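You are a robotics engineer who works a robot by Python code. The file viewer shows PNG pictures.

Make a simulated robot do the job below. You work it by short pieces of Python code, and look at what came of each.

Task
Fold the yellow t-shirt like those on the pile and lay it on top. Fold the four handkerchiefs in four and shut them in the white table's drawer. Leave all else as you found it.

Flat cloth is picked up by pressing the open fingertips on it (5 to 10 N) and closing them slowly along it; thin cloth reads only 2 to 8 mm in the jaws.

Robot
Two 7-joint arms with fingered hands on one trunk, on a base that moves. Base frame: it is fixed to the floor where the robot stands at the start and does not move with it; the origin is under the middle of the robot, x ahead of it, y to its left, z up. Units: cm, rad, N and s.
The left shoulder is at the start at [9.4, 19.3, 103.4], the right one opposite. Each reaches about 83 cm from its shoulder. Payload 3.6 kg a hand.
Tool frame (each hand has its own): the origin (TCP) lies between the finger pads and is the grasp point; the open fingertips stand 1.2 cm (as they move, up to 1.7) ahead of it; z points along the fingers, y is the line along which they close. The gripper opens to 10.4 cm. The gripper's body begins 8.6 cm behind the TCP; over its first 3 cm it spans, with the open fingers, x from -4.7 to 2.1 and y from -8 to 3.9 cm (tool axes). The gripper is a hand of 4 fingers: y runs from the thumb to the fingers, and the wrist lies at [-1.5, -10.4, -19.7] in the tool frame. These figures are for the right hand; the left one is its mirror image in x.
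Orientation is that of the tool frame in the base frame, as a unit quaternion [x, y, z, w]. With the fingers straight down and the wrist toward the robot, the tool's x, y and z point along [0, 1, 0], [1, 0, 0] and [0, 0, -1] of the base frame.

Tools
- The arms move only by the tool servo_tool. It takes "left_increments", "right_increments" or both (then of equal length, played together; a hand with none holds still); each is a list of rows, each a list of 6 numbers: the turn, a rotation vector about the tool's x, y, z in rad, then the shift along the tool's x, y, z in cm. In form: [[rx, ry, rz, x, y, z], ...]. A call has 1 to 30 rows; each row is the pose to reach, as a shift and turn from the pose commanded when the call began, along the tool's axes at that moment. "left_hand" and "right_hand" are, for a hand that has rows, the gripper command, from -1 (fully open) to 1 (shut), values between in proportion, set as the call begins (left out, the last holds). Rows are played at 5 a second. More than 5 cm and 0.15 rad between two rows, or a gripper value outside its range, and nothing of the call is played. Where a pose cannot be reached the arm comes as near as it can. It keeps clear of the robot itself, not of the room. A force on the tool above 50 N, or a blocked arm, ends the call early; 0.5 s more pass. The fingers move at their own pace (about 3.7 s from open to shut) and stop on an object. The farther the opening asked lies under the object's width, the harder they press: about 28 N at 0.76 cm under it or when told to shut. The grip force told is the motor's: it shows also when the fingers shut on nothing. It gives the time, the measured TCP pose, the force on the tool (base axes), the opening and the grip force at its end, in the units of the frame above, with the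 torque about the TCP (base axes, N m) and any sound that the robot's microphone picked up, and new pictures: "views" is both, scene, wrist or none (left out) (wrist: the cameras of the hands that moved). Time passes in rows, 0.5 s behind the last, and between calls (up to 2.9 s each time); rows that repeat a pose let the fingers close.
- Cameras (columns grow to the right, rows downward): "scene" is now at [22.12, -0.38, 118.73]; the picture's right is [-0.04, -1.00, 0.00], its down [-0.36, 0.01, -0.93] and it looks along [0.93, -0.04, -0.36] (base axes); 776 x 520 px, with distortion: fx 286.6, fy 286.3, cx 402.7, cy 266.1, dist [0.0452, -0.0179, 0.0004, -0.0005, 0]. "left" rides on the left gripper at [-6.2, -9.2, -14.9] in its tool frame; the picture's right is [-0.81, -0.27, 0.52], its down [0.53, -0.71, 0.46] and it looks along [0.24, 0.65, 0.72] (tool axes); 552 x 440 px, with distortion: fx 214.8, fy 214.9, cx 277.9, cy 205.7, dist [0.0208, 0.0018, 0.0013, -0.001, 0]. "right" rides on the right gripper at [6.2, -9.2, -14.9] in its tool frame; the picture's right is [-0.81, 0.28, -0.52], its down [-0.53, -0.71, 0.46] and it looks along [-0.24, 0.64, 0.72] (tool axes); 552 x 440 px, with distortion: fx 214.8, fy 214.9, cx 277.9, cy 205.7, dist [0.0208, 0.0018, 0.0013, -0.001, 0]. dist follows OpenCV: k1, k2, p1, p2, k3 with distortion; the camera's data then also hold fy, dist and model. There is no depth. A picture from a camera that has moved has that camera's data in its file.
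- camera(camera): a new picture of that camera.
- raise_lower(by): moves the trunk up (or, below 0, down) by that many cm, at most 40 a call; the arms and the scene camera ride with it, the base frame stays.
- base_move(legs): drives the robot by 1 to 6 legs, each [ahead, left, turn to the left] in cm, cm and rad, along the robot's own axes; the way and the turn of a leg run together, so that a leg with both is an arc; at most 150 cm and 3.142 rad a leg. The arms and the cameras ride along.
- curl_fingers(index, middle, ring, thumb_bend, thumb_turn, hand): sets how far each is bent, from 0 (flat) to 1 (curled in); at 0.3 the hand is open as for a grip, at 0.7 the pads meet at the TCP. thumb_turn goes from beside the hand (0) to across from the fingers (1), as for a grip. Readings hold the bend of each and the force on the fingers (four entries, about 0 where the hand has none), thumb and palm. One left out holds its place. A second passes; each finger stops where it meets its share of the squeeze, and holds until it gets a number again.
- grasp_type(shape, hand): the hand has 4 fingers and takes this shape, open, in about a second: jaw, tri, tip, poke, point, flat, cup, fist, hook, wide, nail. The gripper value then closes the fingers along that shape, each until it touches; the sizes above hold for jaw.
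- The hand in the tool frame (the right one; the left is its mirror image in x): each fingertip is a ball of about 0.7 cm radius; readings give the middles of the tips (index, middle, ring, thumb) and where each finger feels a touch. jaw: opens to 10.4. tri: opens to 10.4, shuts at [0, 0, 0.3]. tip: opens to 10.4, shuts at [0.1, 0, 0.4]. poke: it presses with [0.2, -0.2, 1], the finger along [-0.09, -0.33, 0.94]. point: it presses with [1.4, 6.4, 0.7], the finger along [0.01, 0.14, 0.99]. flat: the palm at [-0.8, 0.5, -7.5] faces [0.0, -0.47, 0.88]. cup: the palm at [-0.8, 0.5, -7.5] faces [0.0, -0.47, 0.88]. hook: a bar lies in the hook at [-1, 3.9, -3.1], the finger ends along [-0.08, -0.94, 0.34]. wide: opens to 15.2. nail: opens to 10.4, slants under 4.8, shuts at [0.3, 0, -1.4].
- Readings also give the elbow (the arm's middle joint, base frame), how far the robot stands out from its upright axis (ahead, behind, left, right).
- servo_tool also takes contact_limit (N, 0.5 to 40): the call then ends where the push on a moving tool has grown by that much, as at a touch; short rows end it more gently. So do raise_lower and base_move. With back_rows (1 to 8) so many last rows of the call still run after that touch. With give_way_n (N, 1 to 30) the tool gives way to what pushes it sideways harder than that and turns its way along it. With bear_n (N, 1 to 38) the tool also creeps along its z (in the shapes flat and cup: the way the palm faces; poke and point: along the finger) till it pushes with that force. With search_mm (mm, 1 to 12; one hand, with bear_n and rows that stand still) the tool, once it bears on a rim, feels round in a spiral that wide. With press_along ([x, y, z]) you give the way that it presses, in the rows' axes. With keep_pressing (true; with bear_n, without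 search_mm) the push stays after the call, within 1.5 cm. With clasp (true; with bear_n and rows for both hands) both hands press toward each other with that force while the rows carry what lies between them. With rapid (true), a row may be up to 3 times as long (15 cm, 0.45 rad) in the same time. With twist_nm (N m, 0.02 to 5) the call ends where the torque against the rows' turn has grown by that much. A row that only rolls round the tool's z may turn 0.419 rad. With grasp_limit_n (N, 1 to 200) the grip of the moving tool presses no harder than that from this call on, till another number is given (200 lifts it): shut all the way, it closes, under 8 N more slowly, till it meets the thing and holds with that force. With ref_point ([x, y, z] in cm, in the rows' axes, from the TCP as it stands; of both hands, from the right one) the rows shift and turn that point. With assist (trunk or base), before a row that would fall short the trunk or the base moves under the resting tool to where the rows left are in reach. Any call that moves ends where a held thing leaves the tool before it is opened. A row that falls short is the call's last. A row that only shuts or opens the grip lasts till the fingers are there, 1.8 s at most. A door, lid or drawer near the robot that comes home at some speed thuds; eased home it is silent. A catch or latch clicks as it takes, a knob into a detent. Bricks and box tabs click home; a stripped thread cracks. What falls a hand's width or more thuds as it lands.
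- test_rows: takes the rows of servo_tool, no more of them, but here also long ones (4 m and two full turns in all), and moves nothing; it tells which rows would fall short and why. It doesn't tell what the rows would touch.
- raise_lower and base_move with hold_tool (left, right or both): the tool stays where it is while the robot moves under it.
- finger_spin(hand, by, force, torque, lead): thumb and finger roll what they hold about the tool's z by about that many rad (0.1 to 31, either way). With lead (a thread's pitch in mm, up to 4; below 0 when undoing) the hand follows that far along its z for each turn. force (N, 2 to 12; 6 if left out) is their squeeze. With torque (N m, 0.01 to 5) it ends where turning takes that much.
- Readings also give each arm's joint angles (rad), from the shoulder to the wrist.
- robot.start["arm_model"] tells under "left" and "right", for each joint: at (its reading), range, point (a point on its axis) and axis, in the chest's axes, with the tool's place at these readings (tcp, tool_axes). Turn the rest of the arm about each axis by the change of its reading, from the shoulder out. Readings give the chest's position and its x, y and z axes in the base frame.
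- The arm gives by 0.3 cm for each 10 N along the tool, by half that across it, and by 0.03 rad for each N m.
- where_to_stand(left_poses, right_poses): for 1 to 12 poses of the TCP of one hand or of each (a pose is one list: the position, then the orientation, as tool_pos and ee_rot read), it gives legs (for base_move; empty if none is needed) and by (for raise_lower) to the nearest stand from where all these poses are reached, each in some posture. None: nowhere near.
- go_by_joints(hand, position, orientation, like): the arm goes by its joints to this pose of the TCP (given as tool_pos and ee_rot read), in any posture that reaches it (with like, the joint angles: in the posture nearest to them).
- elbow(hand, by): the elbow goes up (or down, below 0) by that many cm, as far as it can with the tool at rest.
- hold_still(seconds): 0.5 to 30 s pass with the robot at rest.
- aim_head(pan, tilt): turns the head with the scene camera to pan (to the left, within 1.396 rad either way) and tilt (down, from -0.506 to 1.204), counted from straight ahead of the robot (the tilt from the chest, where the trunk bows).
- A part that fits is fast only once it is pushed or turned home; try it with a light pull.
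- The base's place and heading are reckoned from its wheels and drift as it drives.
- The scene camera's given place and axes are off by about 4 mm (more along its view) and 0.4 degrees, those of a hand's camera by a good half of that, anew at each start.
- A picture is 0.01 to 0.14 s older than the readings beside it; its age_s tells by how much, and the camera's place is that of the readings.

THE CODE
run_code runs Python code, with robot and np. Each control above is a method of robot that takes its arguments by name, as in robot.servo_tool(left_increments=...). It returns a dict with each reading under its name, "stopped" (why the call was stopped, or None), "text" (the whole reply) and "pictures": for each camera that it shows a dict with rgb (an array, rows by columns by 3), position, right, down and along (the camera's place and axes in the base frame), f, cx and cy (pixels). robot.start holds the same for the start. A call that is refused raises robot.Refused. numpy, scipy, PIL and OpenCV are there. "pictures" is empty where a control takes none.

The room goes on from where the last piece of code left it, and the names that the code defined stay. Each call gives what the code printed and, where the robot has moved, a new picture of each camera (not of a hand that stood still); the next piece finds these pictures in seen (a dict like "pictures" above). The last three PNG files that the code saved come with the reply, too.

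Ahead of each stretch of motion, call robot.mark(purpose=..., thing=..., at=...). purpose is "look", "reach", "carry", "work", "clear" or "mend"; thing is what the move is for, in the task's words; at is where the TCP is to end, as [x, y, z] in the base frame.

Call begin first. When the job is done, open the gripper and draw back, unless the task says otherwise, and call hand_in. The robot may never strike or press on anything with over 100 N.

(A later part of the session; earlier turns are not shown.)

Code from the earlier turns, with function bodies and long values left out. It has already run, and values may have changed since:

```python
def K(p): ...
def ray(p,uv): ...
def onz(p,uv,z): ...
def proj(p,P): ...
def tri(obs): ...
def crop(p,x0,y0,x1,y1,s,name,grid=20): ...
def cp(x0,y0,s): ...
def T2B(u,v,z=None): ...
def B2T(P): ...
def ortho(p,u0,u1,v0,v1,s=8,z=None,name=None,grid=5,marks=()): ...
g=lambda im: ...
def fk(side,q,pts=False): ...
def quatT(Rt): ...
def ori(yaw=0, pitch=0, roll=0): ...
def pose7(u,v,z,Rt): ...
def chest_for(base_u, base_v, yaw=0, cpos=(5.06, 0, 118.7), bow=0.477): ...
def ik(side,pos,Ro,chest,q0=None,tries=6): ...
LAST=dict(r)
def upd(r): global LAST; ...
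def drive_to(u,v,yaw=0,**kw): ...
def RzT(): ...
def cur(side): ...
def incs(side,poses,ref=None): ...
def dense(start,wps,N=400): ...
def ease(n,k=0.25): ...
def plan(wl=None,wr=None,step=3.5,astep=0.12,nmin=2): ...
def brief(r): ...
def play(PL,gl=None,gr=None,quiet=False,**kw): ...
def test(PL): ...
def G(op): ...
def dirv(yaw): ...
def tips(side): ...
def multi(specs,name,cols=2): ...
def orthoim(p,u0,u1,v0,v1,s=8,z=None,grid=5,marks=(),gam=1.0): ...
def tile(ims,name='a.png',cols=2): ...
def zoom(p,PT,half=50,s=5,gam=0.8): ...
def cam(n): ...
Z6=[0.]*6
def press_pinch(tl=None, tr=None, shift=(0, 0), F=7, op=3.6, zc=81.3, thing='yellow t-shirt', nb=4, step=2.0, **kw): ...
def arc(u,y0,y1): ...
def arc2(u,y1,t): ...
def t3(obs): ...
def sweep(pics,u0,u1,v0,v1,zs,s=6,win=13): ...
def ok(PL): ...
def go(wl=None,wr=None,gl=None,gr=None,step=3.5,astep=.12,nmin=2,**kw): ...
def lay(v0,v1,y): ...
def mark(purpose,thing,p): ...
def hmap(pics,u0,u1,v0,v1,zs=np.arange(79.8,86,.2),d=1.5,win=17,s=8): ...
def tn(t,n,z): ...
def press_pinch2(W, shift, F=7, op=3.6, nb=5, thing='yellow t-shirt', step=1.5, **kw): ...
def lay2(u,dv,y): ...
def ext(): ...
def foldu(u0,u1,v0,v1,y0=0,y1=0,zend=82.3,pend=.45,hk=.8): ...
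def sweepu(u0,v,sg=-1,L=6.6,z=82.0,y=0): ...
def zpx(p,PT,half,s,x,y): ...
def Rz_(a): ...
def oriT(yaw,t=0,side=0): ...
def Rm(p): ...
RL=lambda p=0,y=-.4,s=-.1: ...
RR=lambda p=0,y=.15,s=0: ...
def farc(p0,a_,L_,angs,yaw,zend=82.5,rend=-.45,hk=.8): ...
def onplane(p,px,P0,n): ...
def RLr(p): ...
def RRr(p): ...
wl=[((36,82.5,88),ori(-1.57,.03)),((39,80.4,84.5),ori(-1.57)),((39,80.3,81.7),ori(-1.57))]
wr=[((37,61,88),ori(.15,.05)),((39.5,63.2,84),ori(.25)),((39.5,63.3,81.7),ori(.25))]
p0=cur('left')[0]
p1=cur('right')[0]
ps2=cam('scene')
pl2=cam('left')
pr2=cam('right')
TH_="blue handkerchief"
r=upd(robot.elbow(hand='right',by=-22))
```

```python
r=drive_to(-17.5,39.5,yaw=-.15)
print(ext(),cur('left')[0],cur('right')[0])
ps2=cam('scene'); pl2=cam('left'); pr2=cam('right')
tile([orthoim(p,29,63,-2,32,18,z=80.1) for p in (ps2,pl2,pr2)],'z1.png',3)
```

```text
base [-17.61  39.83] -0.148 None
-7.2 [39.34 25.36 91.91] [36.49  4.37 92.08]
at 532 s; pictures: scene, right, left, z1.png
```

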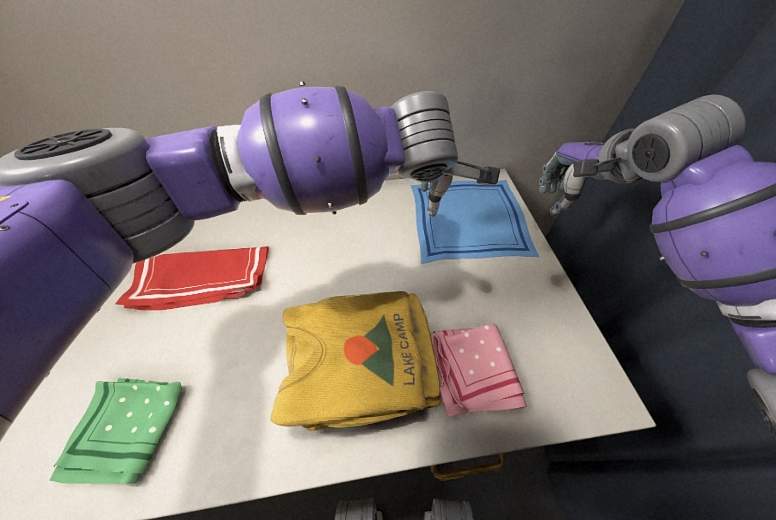

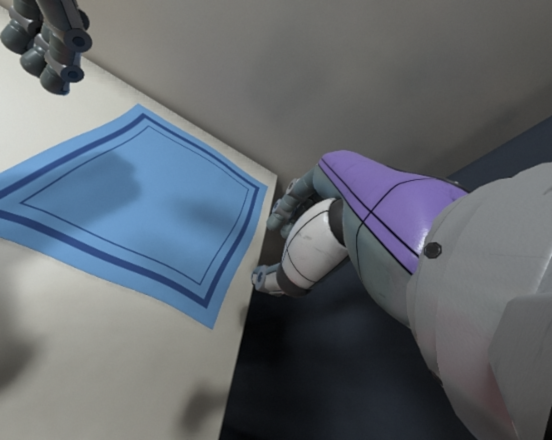

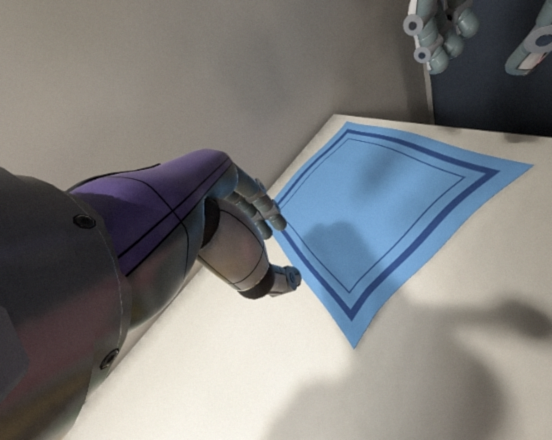

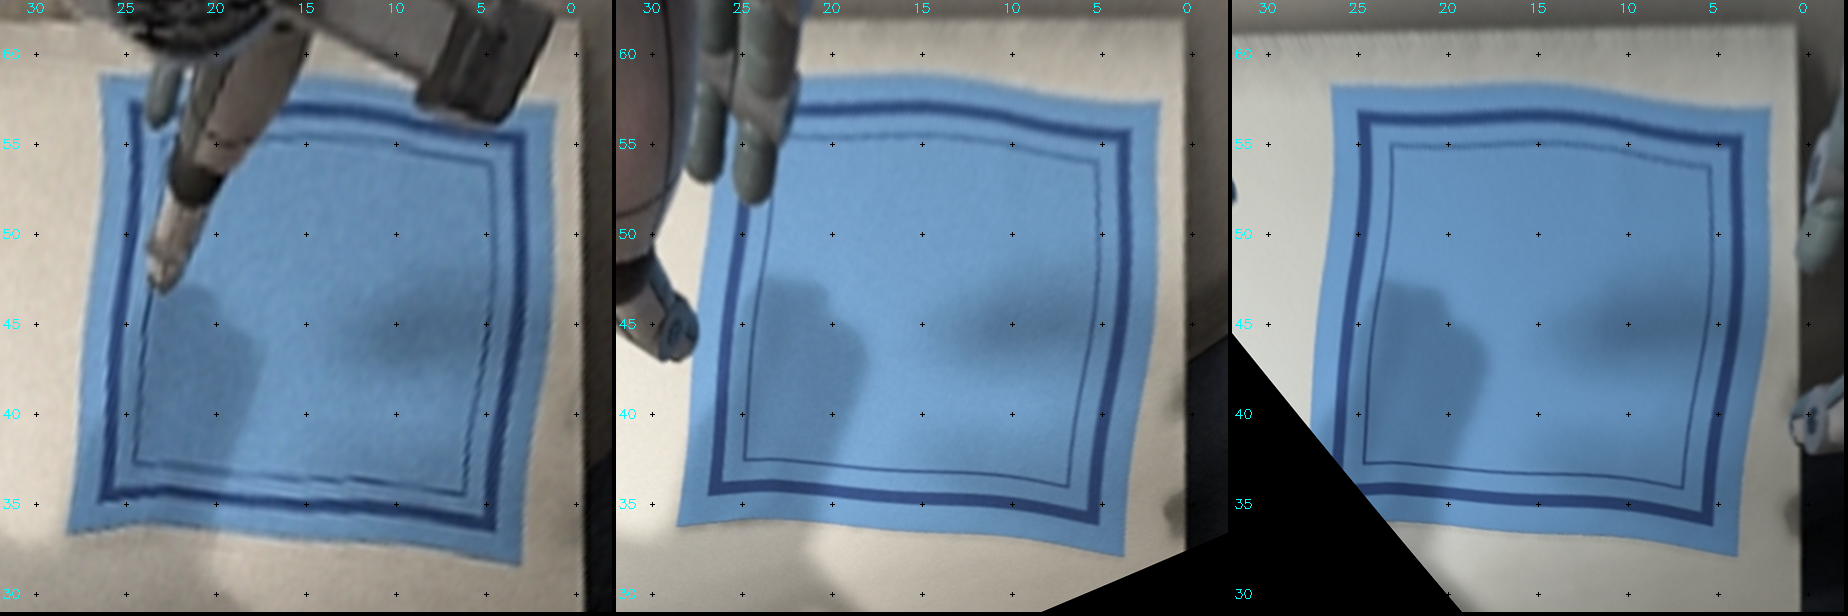

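```python
Rb=ori(-.07)
W={'left':[((44.5,25.4,87),ori(-.15,.03)),((46.0,25.4,83.5),Rb),((46.0,25.4,81.6),Rb)],'right':[((42.5,4.2,87),ori(-.08,.03)),((44.85,4.1,83.5),Rb),((44.85,4.1,81.6),Rb)]}
r=press_pinch2(W,{'left':0,'right':0},F=7,op=3.6,nb=4,thing=TH_,step=2)
print(ext())
pL=cur('left')[0];pR=cur('right')[0]
mark("work",TH_,pR+[0,.2,13])
r=go([(pL+[0,-.15,3],Rb),(pL+[0,-.2,13],ori(-.07,.2))],[(pR+[0,.15,3],Rb),(pR+[0,.2,13],ori(-.07,.2))],step=2.2)
print(ext())
ps2=cam('scene'); pl2=cam('left'); pr2=cam('right')
PH=(45,15,88)
tile([zoom(ps2,PH,75,4),zoom(pl2,PH,150,2),zoom(pr2,PH,150,2)],'z1.png',3)
```

```text
t 535.0 stopped: None 
  l [46.01 25.35 81.2 ] yaw -0.07 z [ 0.01  0.   -1.  ] F [-0.5, 0.3, 8.4] open 3.63 grip 0.1 ff [0.1, 0.0, 0.1, 0.1, 0.2, 0.0] elb [ 20.  51. 107.]
  r [44.82  4.08 81.2 ] yaw -0.07 z [ 0.  0. -1.] F [-0.8, -0.5, 7.8] open 3.54 grip 0.0 ff [0.1, 0.1, 0.1, 0.0, 0.0, 0.1] elb [ 5.  4. 99.]
  > left joints allow a turn about the tool's z of: [1.047, -0.524]
  > right joints allow a turn about the tool's z of: [1.222, -0.698]
  > stops so far: 1, the hardest at 61 N
t 538.8 stopped: None 
  l [45.95 25.19 81.24] yaw -0.07 z [ 0.01  0.   -1.  ] F [0.7, -1.2, 7.2] open 0.0 grip 27.8 ff [0.1, 0.0, 0.0, 0.0, 0.0, 0.0] elb [ 20.  51. 107.]
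  r [44.93  4.15 81.25] yaw -0.06 z [ 0.01  0.01 -1.  ] F [0.7, 0.7, 6.9] open 0.0 grip 27.9 ff [0.0, 0.1, 0.0, 0.1, 0.1, 0.0] elb [ 5.  4. 99.]
  > left joints allow a turn about the tool's z of: [1.047, -0.524]
  > right joints allow a turn about the tool's z of: [1.222, -0.698]
  > stops so far: 1, the hardest at 61 N
0.8
t 541.0 stopped: None 
  l [46.1  25.18 93.88] yaw -0.07 z [ 0.19 -0.   -0.98] F [0.0, -0.7, -0.7] open 0.0 grip 27.9 ff [0.0, 0.0, 0.0, 0.0, 0.0, 0.0] elb [ 22.  55. 112.]
  r [44.96  4.24 93.73] yaw -0.08 z [ 0.19 -0.01 -0.98] F [-0.2, -0.1, -0.5] open 0.0 grip 2.7 ff [0.1, 0.0, 0.0, 0.1, 0.0, 0.0] elb [  4.   1. 100.]
  > left joints allow a turn about the tool's z of: [1.745, -1.047]
  > right joints allow a turn about the tool's z of: [1.222, -1.396]
  > stops so far: 1, the hardest at 61 N
-2.2
at 541 s; pictures: scene, right, left, z1.png
```

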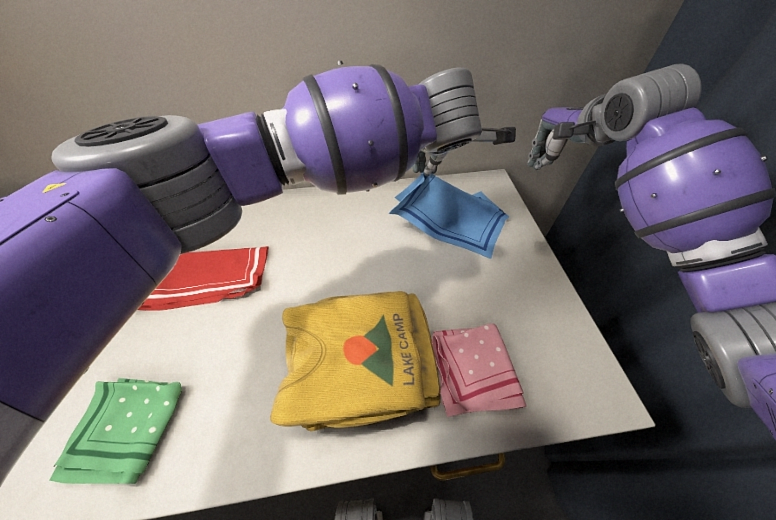

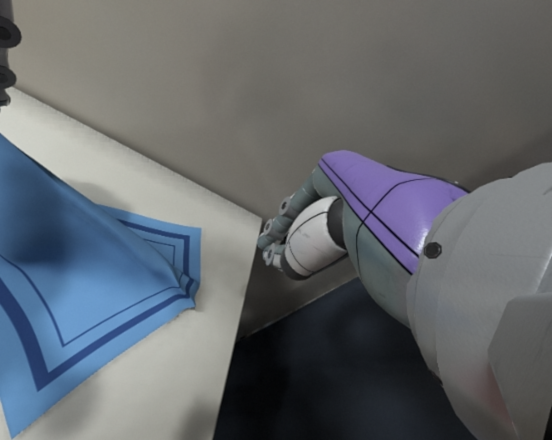

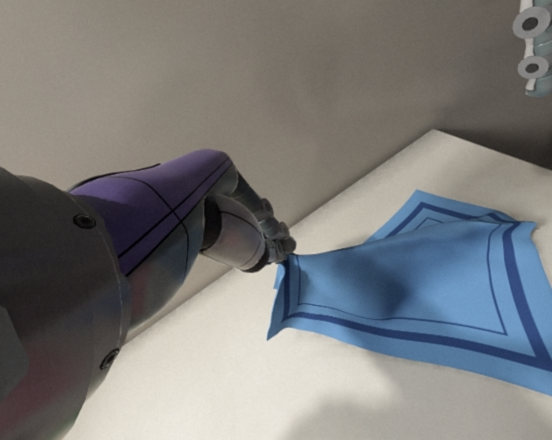

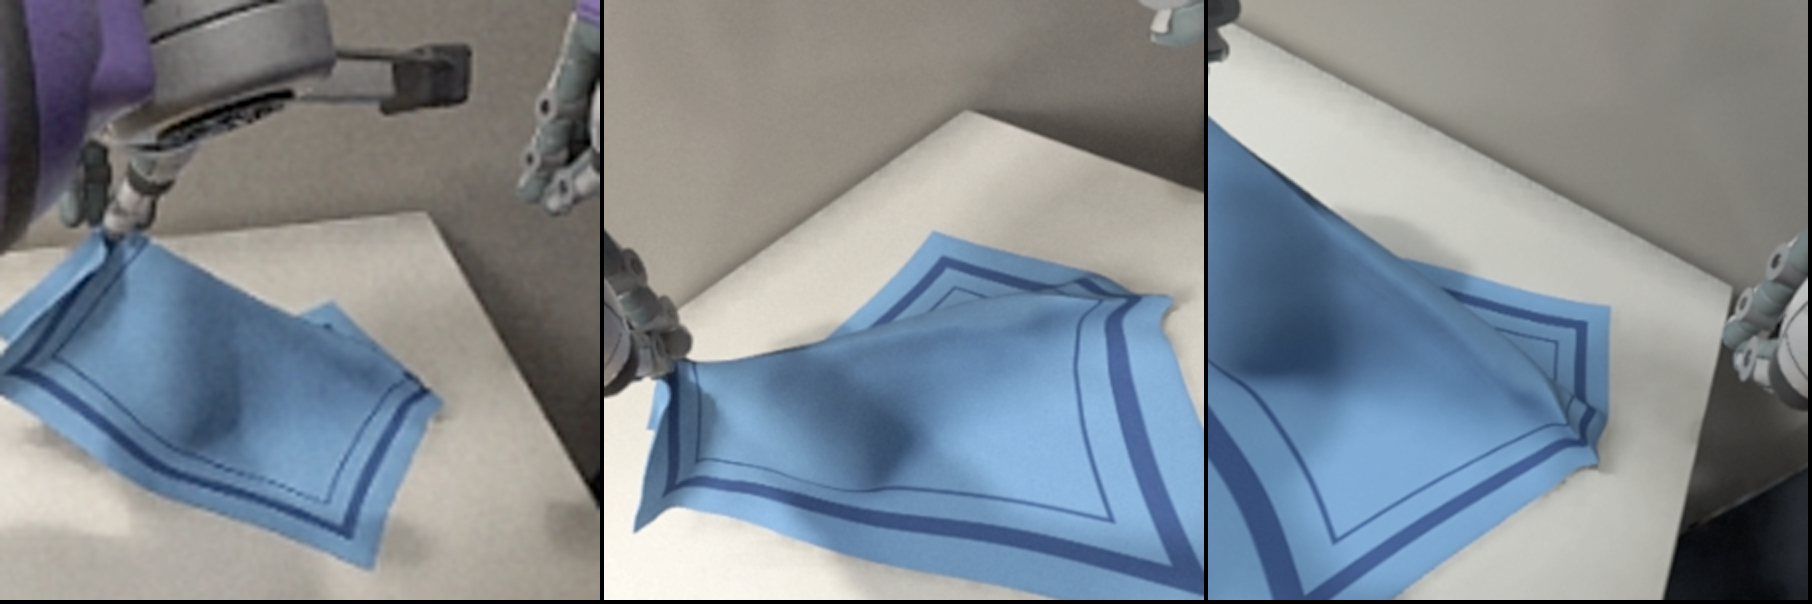

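```python
ps2=cam('scene'); pl2=cam('left'); pr2=cam('right')
tile([orthoim(p,30,60,0,22,27,z=80.2) for p in (ps2,pl2,pr2)],'z1.png',3)
```

```text
at 541 s; pictures: z1.png
```

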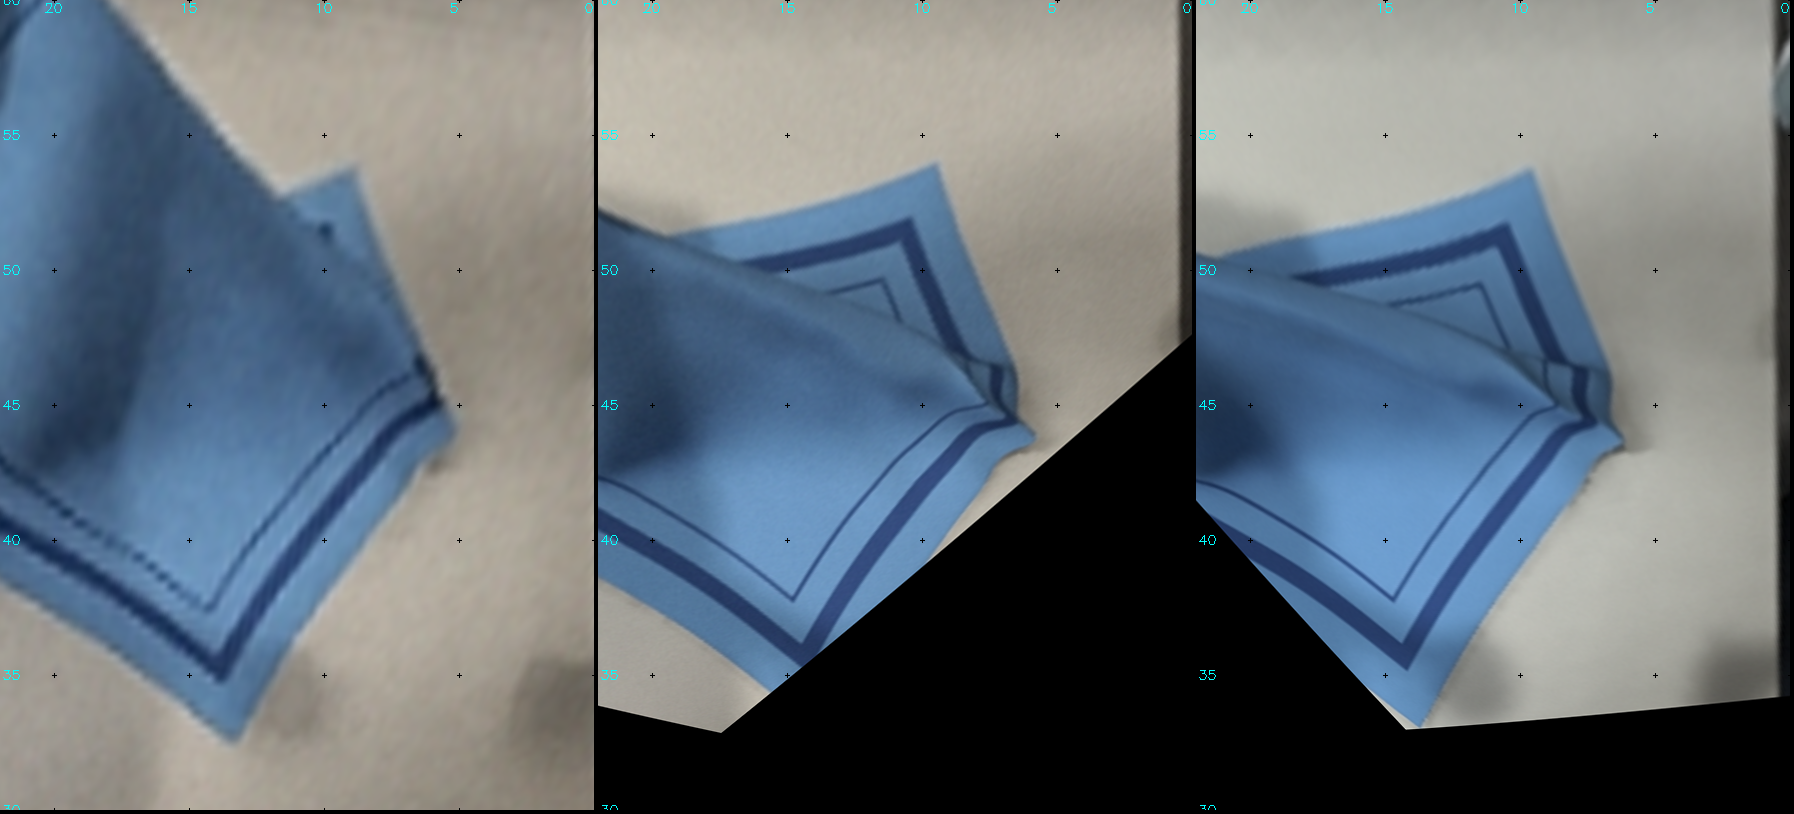

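```python
MEND=True
mark("reach",TH_,(43.9,8.7,81.7))
r=go([((46,24.6,92.6),ori(-.07,.2))],[((44.3,7.5,88),ori(-.03,.05)),((43.9,8.6,84),ori(0)),((43.9,8.7,81.7),ori(0))],gr=G(5),step=1.6,quiet=True)
r=upd(robot.servo_tool(right_increments=[Z6]*4,bear_n=6));brief(r)
pa=cam('right')
r=upd(robot.servo_tool(right_increments=[Z6]*10,right_hand=1,bear_n=6));brief(r)
MEND=False
pR=cur('right')[0]
mark("work",TH_,pR+[0,0,4])
r=go(None,[(pR+[0,0,4.5],ori(0,.05))],step=1.5)
ps2=cam('scene'); pl2=cam('left'); pr2=cam('right')
PH=(45,13,85)
tile([zoom(pa,(44,9,81),75,4),zoom(pl2,PH,150,2),zoom(pr2,PH,150,2)],'z1.png',3)
```

```text
t 544.7 stopped: None 
  l [45.97 24.6  92.61] yaw -0.07 z [ 0.2  -0.   -0.98] F [-0.1, -0.5, -0.5] open 0.0 grip 28.5 ff [0.1, 0.0, 0.1, 0.0, 0.0, 0.1] elb [ 22.  54. 111.]
  r [43.92  8.76 81.21] yaw 0.01 z [-0.  0. -1.] F [-0.5, -0.6, 7.8] open 5.04 grip 0.1 ff [0.0, 0.0, 0.0, 0.1, 0.1, 0.1] elb [ 5.  5. 98.]
  > right joints allow a turn about the tool's z of: [1.222, -1.047]
  > stops so far: 1, the hardest at 61 N
t 549.2 stopped: None 
  l [45.99 24.6  92.59] yaw -0.07 z [ 0.2  -0.   -0.98] F [0.1, -0.7, -0.6] open 0.0 grip 28.5 ff [0.1, 0.1, 0.0, 0.1, 0.1, 0.0] elb [ 22.  54. 111.]
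  r [43.93  8.83 81.25] yaw 0.01 z [-0.  0. -1.] F [-0.1, -0.6, 6.0] open 0.0 grip 28.2 ff [0.1, 0.0, 0.1, 0.1, 0.1, 0.0] elb [ 5.  5. 98.]
  > right joints allow a turn about the tool's z of: [1.222, -1.047]
  > stops so far: 1, the hardest at 61 N
t 550.4 stopped: None 
  l [46.04 24.59 92.58] yaw -0.07 z [ 0.2  -0.   -0.98] F [0.0, -0.7, -0.7] open 0.0 grip 27.8 ff [0.0, 0.0, 0.0, 0.1, 0.0, 0.0] elb [ 22.  54. 111.]
  r [43.86  8.74 85.42] yaw -0.00 z [ 0.05 -0.   -1.  ] F [-0.3, 0.1, -0.6] open 0.0 grip 27.7 ff [0.0, 0.0, 0.1, 0.0, 0.0, 0.0] elb [ 4.  4. 98.]
  > right joints allow a turn about the tool's z of: [0.524, -1.222]
  > stops so far: 1, the hardest at 61 N
at 551 s; pictures: scene, right, left, z1.png
```

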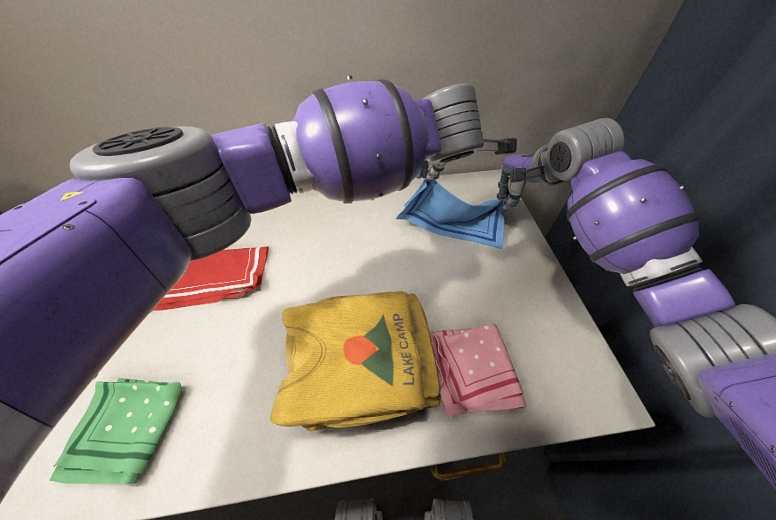

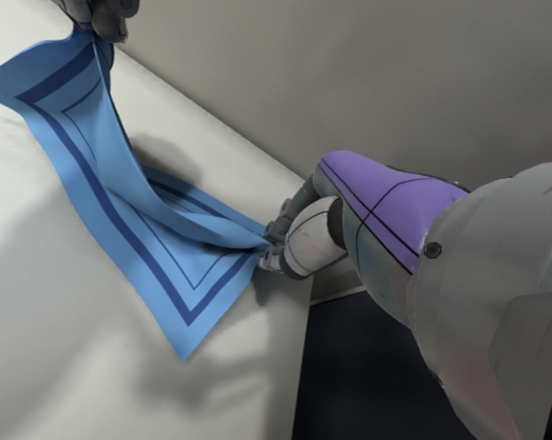

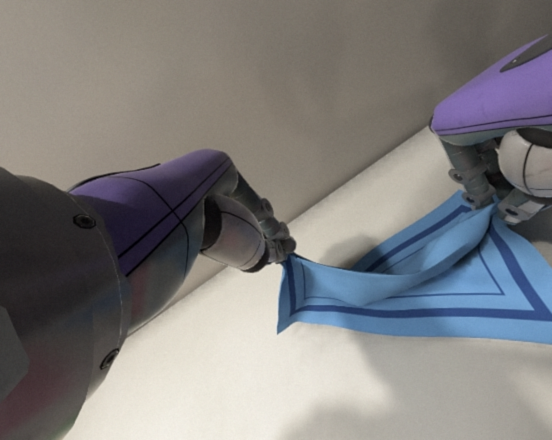

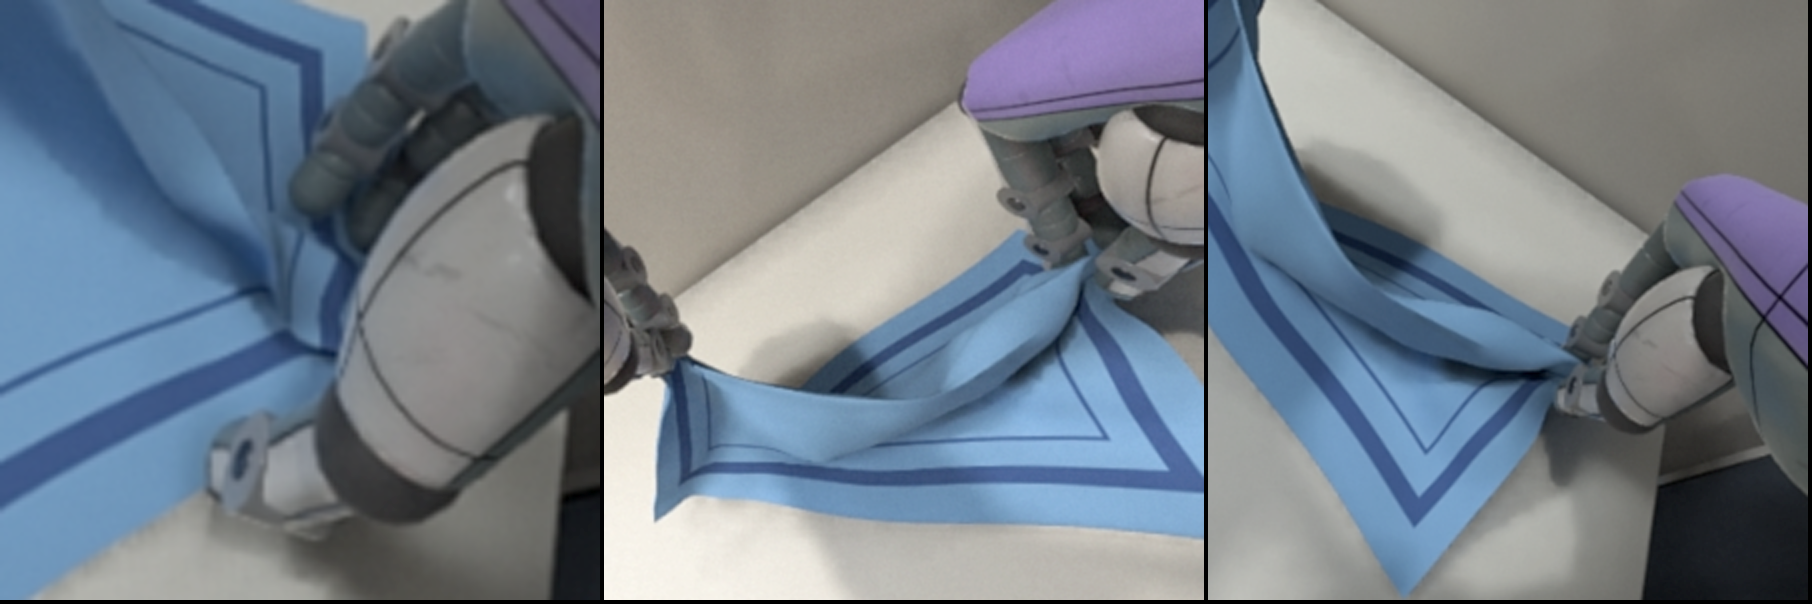

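```python
mark("work",TH_,(43,5.6,94.5))
r=go([((45,25,94),ori(-.07,.2)),((43.5,25.5,94.5),ori(-.07,.25))],[((43.7,7,90),ori(0,.15)),((43.3,5.5,94.5),ori(0,.25))],step=1.8)
ps2=cam('scene'); pl2=cam('left'); pr2=cam('right')
PH=(44,15,88)
tile([zoom(ps2,PH,75,4),zoom(pl2,PH,150,2),zoom(pr2,PH,150,2)],'z1.png',3)
```

```text
t 552.9 stopped: None 
  l [43.33 25.35 94.47] yaw -0.07 z [ 0.25  0.   -0.97] F [0.6, -3.6, -0.1] open 0.0 grip 28.2 ff [0.0, 0.0, 0.0, 0.0, 0.1, 0.0] elb [ 22.  56. 112.]
  r [43.32  5.65 94.46] yaw -0.00 z [ 0.25  0.01 -0.97] F [-1.0, 3.3, -0.7] open 0.0 grip 27.7 ff [0.1, 0.1, 0.0, 0.0, 0.1, 0.0] elb [ 2.  0. 99.]
  > left joints allow a turn about the tool's z of: [2.094, -1.222]
  > right joints allow a turn about the tool's z of: [1.047, -1.571]
  > stops so far: 1, the hardest at 61 N
at 553 s; pictures: scene, right, left, z1.png
```

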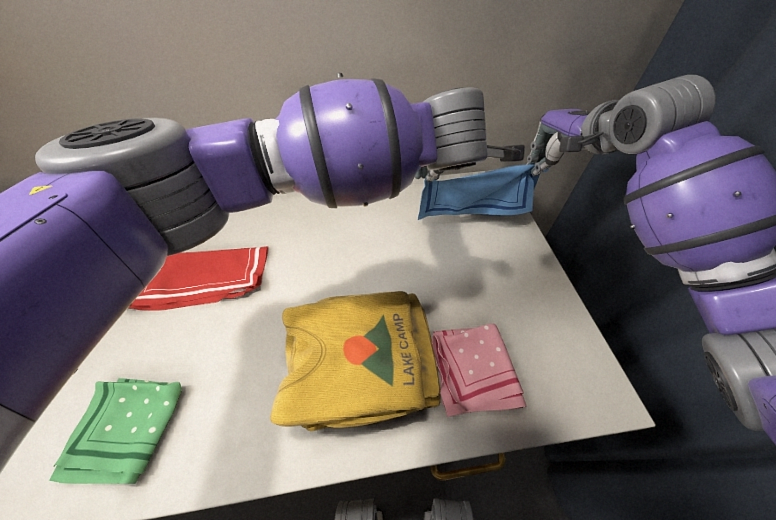

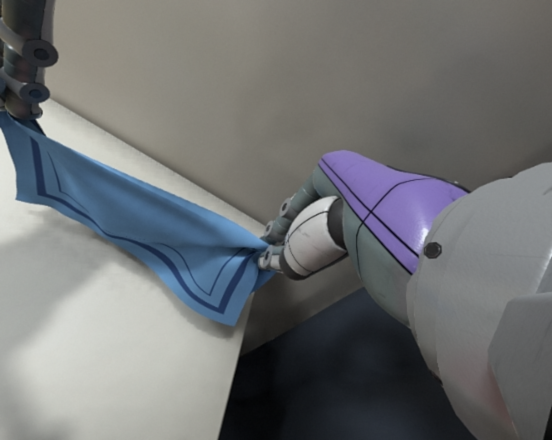

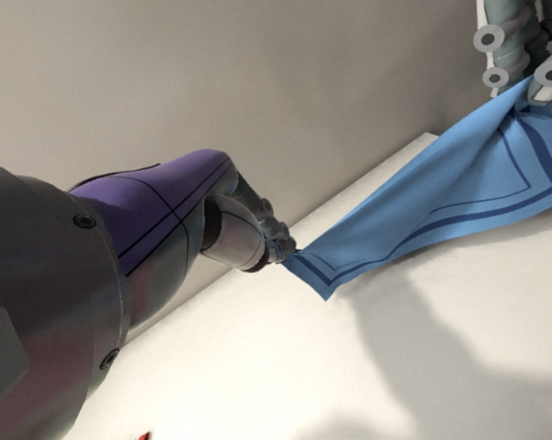

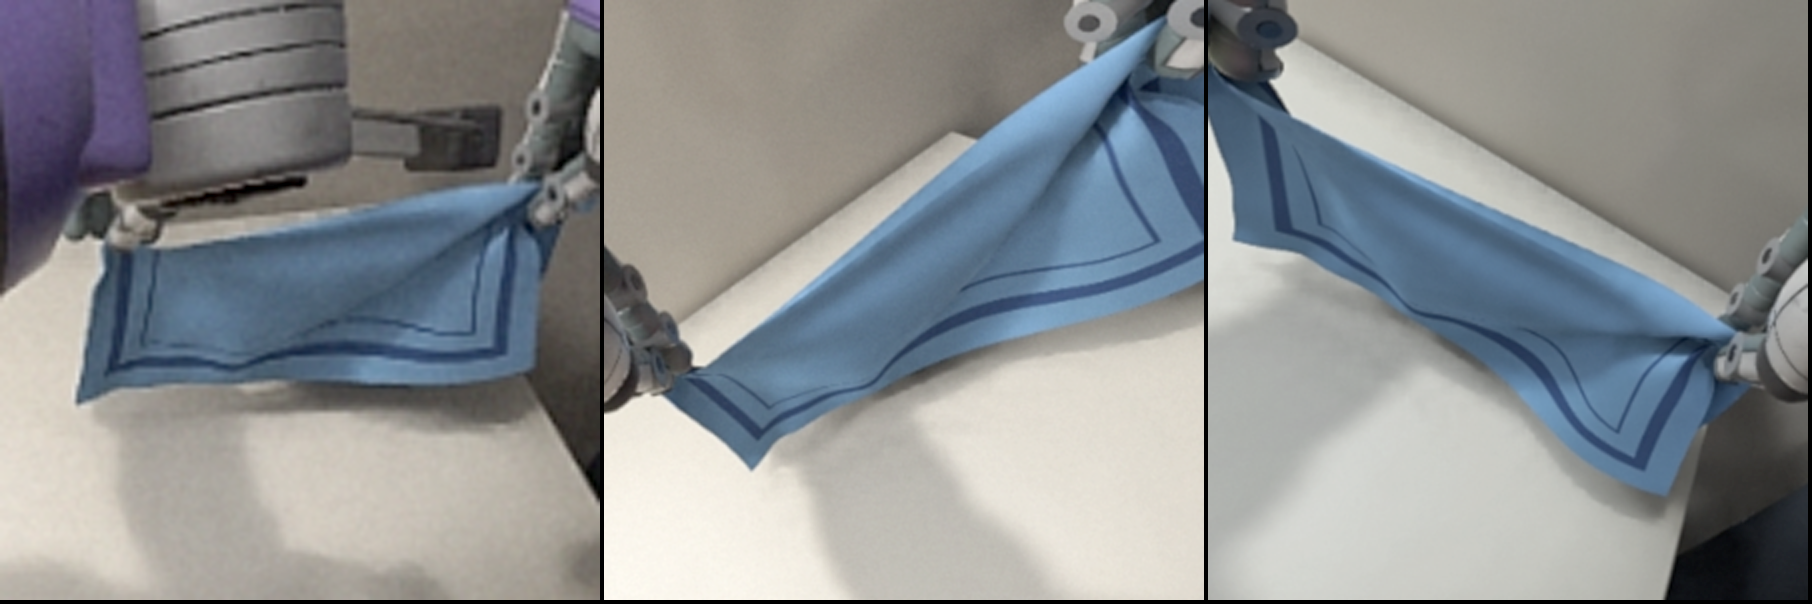

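```python
print('NR',t3([zpx(ps2,PH,75,4,533,372),zpx(pr2,PH,150,2,457,496)]))
print('NL',t3([zpx(ps2,PH,75,4,77,404),zpx(pl2,PH,150,2,148,470),zpx(pr2,PH,150,2,27,240)]))
print('NRband',t3([zpx(ps2,PH,75,4,506,358),zpx(pr2,PH,150,2,437,470)]))
print('NRthin',t3([zpx(ps2,PH,75,4,473,334),zpx(pr2,PH,150,2,410,432),zpx(pl2,PH,150,2,554,241)]))
print('kink',t3([zpx(ps2,PH,75,4,245,362),zpx(pr2,PH,150,2,212,314),zpx(pl2,PH,150,2,275,380)]))
```

```text
NR (array([39.96,  3.57, 85.43]), [0.48, 0.48])
NL (array([44.52, 27.07, 81.84]), [0.14, 0.2, 0.11])
NRband (array([40.07,  5.39, 86.64]), [0.44, 0.44])
NRthin (array([40.56,  7.65, 88.06]), [0.54, 0.25, 0.3])
kink (array([43.32, 18.11, 84.95]), [0.19, 0.05, 0.21])
at 553 s; pictures: none, as the robot has not moved
```

```python
path=[(40.5,92.6,.35),(37,90.2,.42),(33.5,87,.42),(31,84.3,.38),(29.3,82.7,.33)]
wl=[((u,25.1,z),ori(-.07,p-.04)) for u,z,p in path]
wr=[((u+.6,5.8,z-(1.2 if z>84 else .1)),ori(0,p+.05)) for u,z,p in path]
mark("work",TH_,wr[-1][0])
r=go(wl,wr,step=1.7)
print(ext())
ps2=cam('scene'); pl2=cam('left'); pr2=cam('right')
tile([orthoim(p,20,48,-1,31,19,z=80.4) for p in (ps2,pl2,pr2)],'z1.png',3)
```

```text
t 556.8 stopped: None 
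  l [29.39 25.23 82.72] yaw -0.08 z [ 0.28  0.   -0.96] F [0.5, -2.5, -0.4] open 0.0 grip 27.8 ff [0.1, 0.0, 0.0, 0.0, 0.0, 0.0] elb [ 19.  55. 103.]
  r [29.89  5.68 82.55] yaw -0.00 z [ 0.37 -0.01 -0.93] F [-0.6, 2.0, -0.8] open 0.0 grip 27.9 ff [0.1, 0.1, 0.1, 0.0, 0.0, 0.0] elb [-16.  -0.  94.]
  > left joints allow a turn about the tool's z of: [1.745, -1.396]
  > right joints allow a turn about the tool's z of: [0.873, -3.84]
  > stops so far: 1, the hardest at 61 N
-7.2
at 557 s; pictures: scene, right, left, z1.png
```

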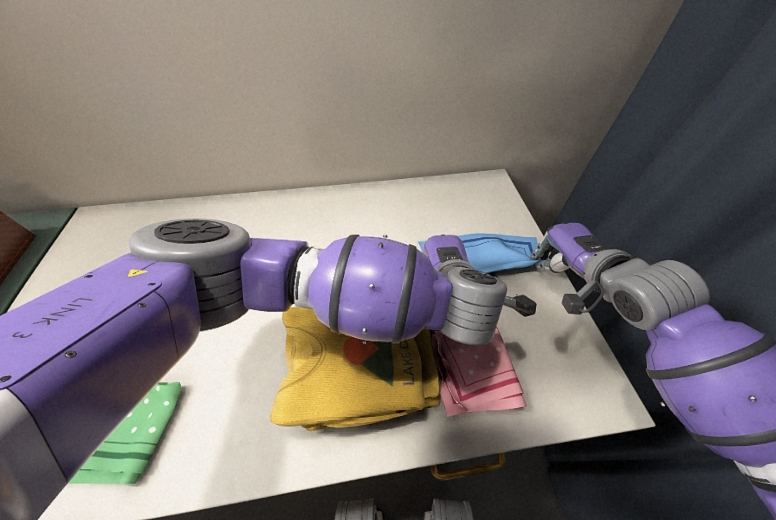

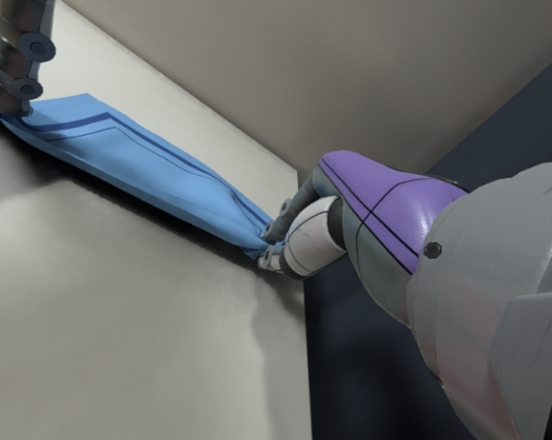

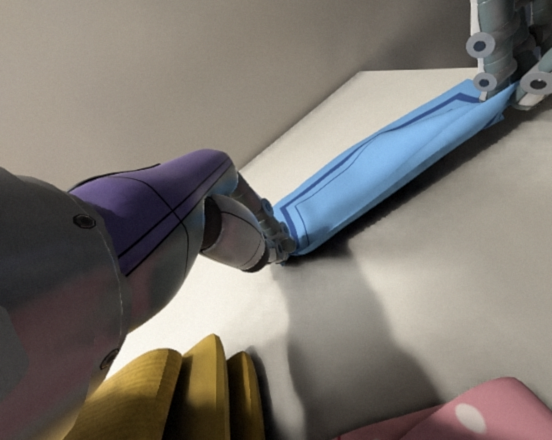

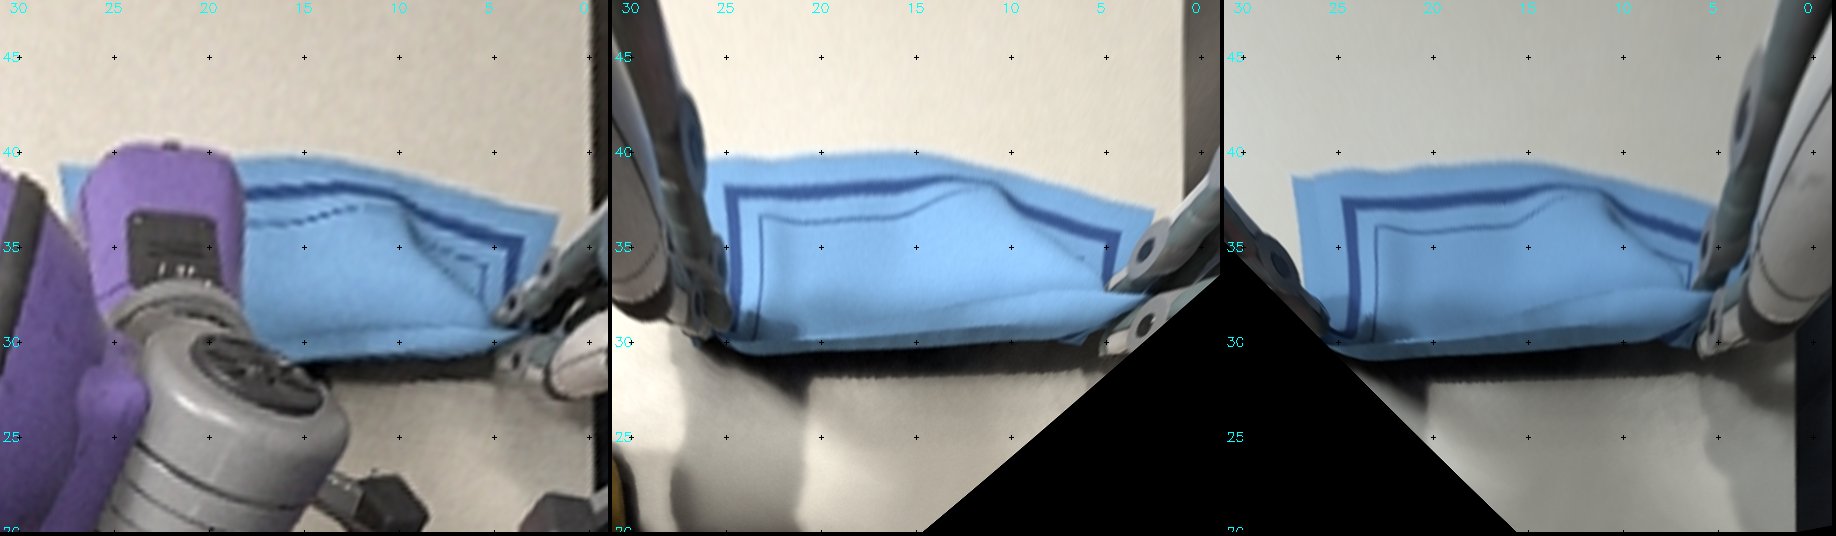

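```python
mark("clear",TH_,(27,6,92))
r=go([((29.2,25.2,82.9),ori(-.07,.29))],[((29.6,5.7,83.0),ori(0,.38))],gl=G(2.0),gr=G(2.4),nmin=5,quiet=True)
r=go([((28.3,25.3,86),ori(-.1,.25)),((27.5,25.5,92),ori(-.4,.1))],[((28.5,5.7,86),ori(0,.3)),((27.5,6,92),ori(0,.1))],step=2.2)
print(ext())
ps2=cam('scene'); pl2=cam('left'); pr2=cam('right')
tile([orthoim(p,20,48,-1,31,19,z=80.4) for p in (ps2,pl2,pr2)],'z1.png',3)
```

```text
t 560.4 stopped: None 
  l [27.54 25.48 92.07] yaw -0.40 z [ 0.1  0.  -1. ] F [0.0, -0.6, -0.6] open 1.86 grip 0.0 ff [0.0, 0.0, 0.0, 0.0, 0.0, 0.1] elb [ 22.  59. 110.]
  r [27.55  6.04 92.02] yaw 0.00 z [ 0.1  -0.   -0.99] F [-0.1, 0.0, -0.4] open 2.52 grip 0.0 ff [0.0, 0.0, 0.1, 0.0, 0.0, 0.0] elb [-10.  -5.  99.]
  > left joints allow a turn about the tool's z of: [4.014, -1.745]
  > right joints allow a turn about the tool's z of: [1.047, -3.665]
  > stops so far: 1, the hardest at 61 N
-11.2
at 560 s; pictures: scene, right, left, z1.png
```

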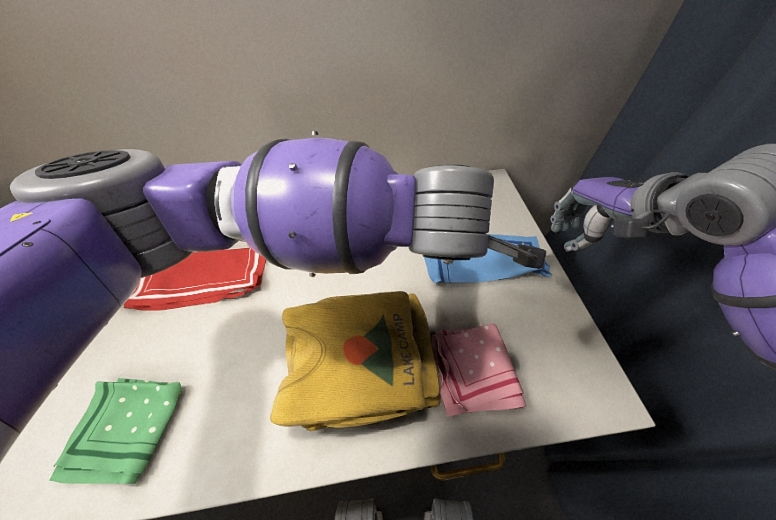

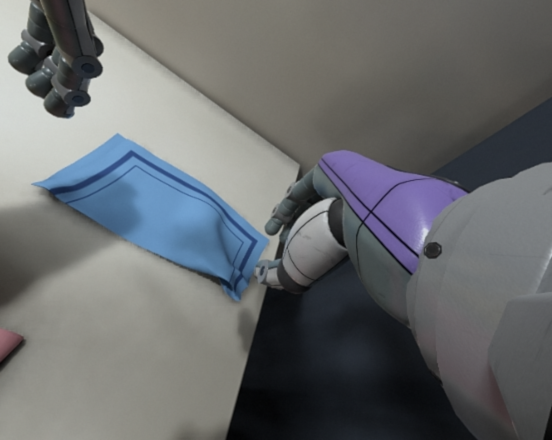

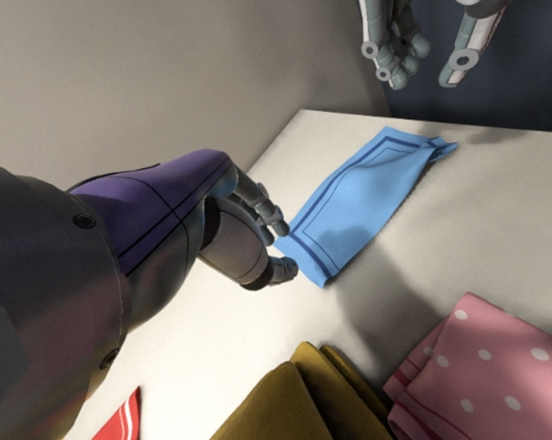

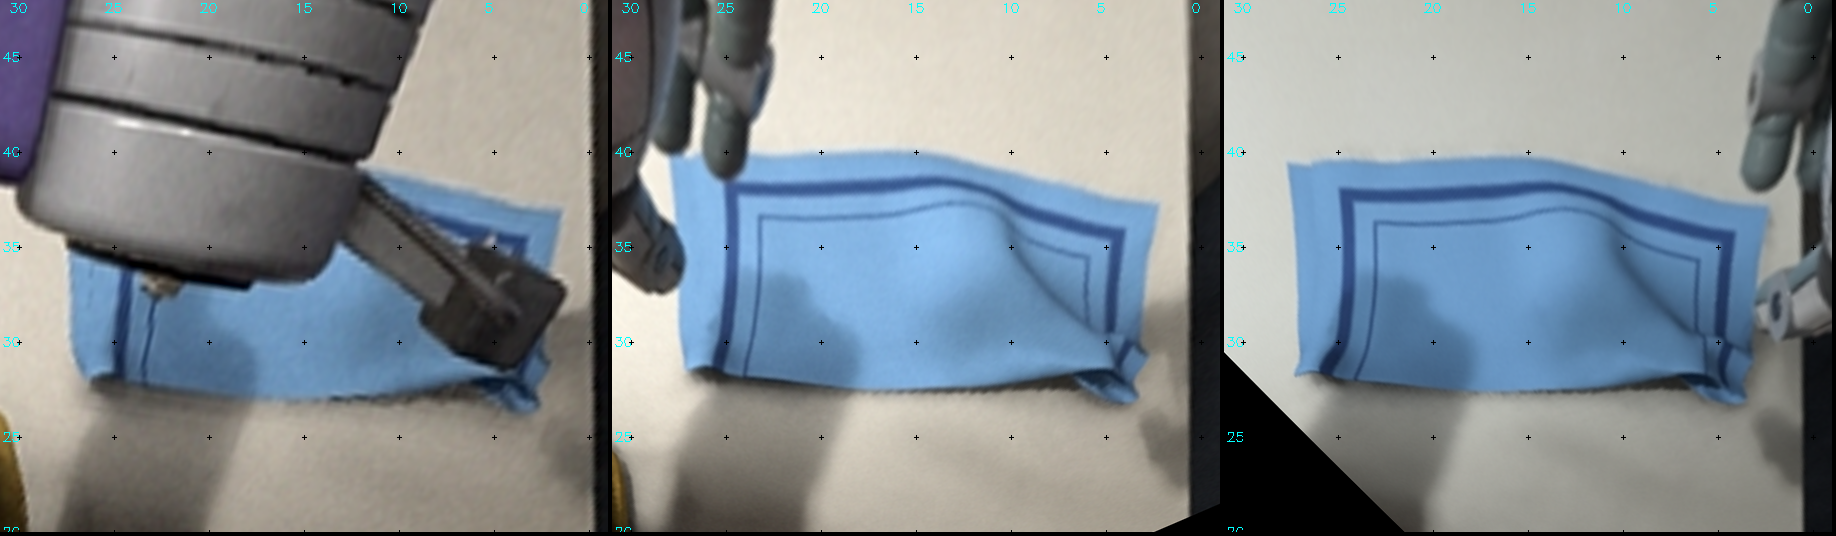

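```python
PH=(32,7,81)
tile([zoom(pr2,PH,56,8),zoom(pl2,PH,56,8)],'z1.png',2)
hmap([pl2,pr2],27,40,3,18,d=1.5,win=13)
```

```text
v   18.0  16.5  15.0  13.5  12.0  10.5   9.0   7.5   6.0   4.5   3.0
 40.0  80.6  80.6  80.8  80.6  80.2  79.8  79.8     .     .  84.6  83.4
 38.5  82.2  82.2  82.2  81.8  81.4  81.2  80.8  80.6  80.0  84.8  82.8
 37.0  83.8  83.6  83.0  82.6  82.2  81.4  81.0  81.6  81.4  80.8  80.4
 35.5  85.2  84.4  84.4  82.8  82.0  81.2  81.2  81.4  81.4  80.8  80.4
 34.0  85.8  86.0  84.6  83.4  82.6  81.4  81.2  81.2  86.0  80.6  80.6
 32.5  86.0  86.0  79.8  80.4  83.4  81.8  81.8  81.0  80.6  80.6  81.6
 31.0  79.8     .  81.8  82.4  83.2  82.6  81.8  83.2  81.0  80.6  80.4
 29.5  80.0     .  83.0  85.2  80.6  81.0  82.8  82.0  81.4  82.8  80.6
 28.0  79.8  79.8  80.8  80.8  80.8  81.2  81.4  80.4  81.8  81.4  80.2
at 560 s; pictures: z1.png
```

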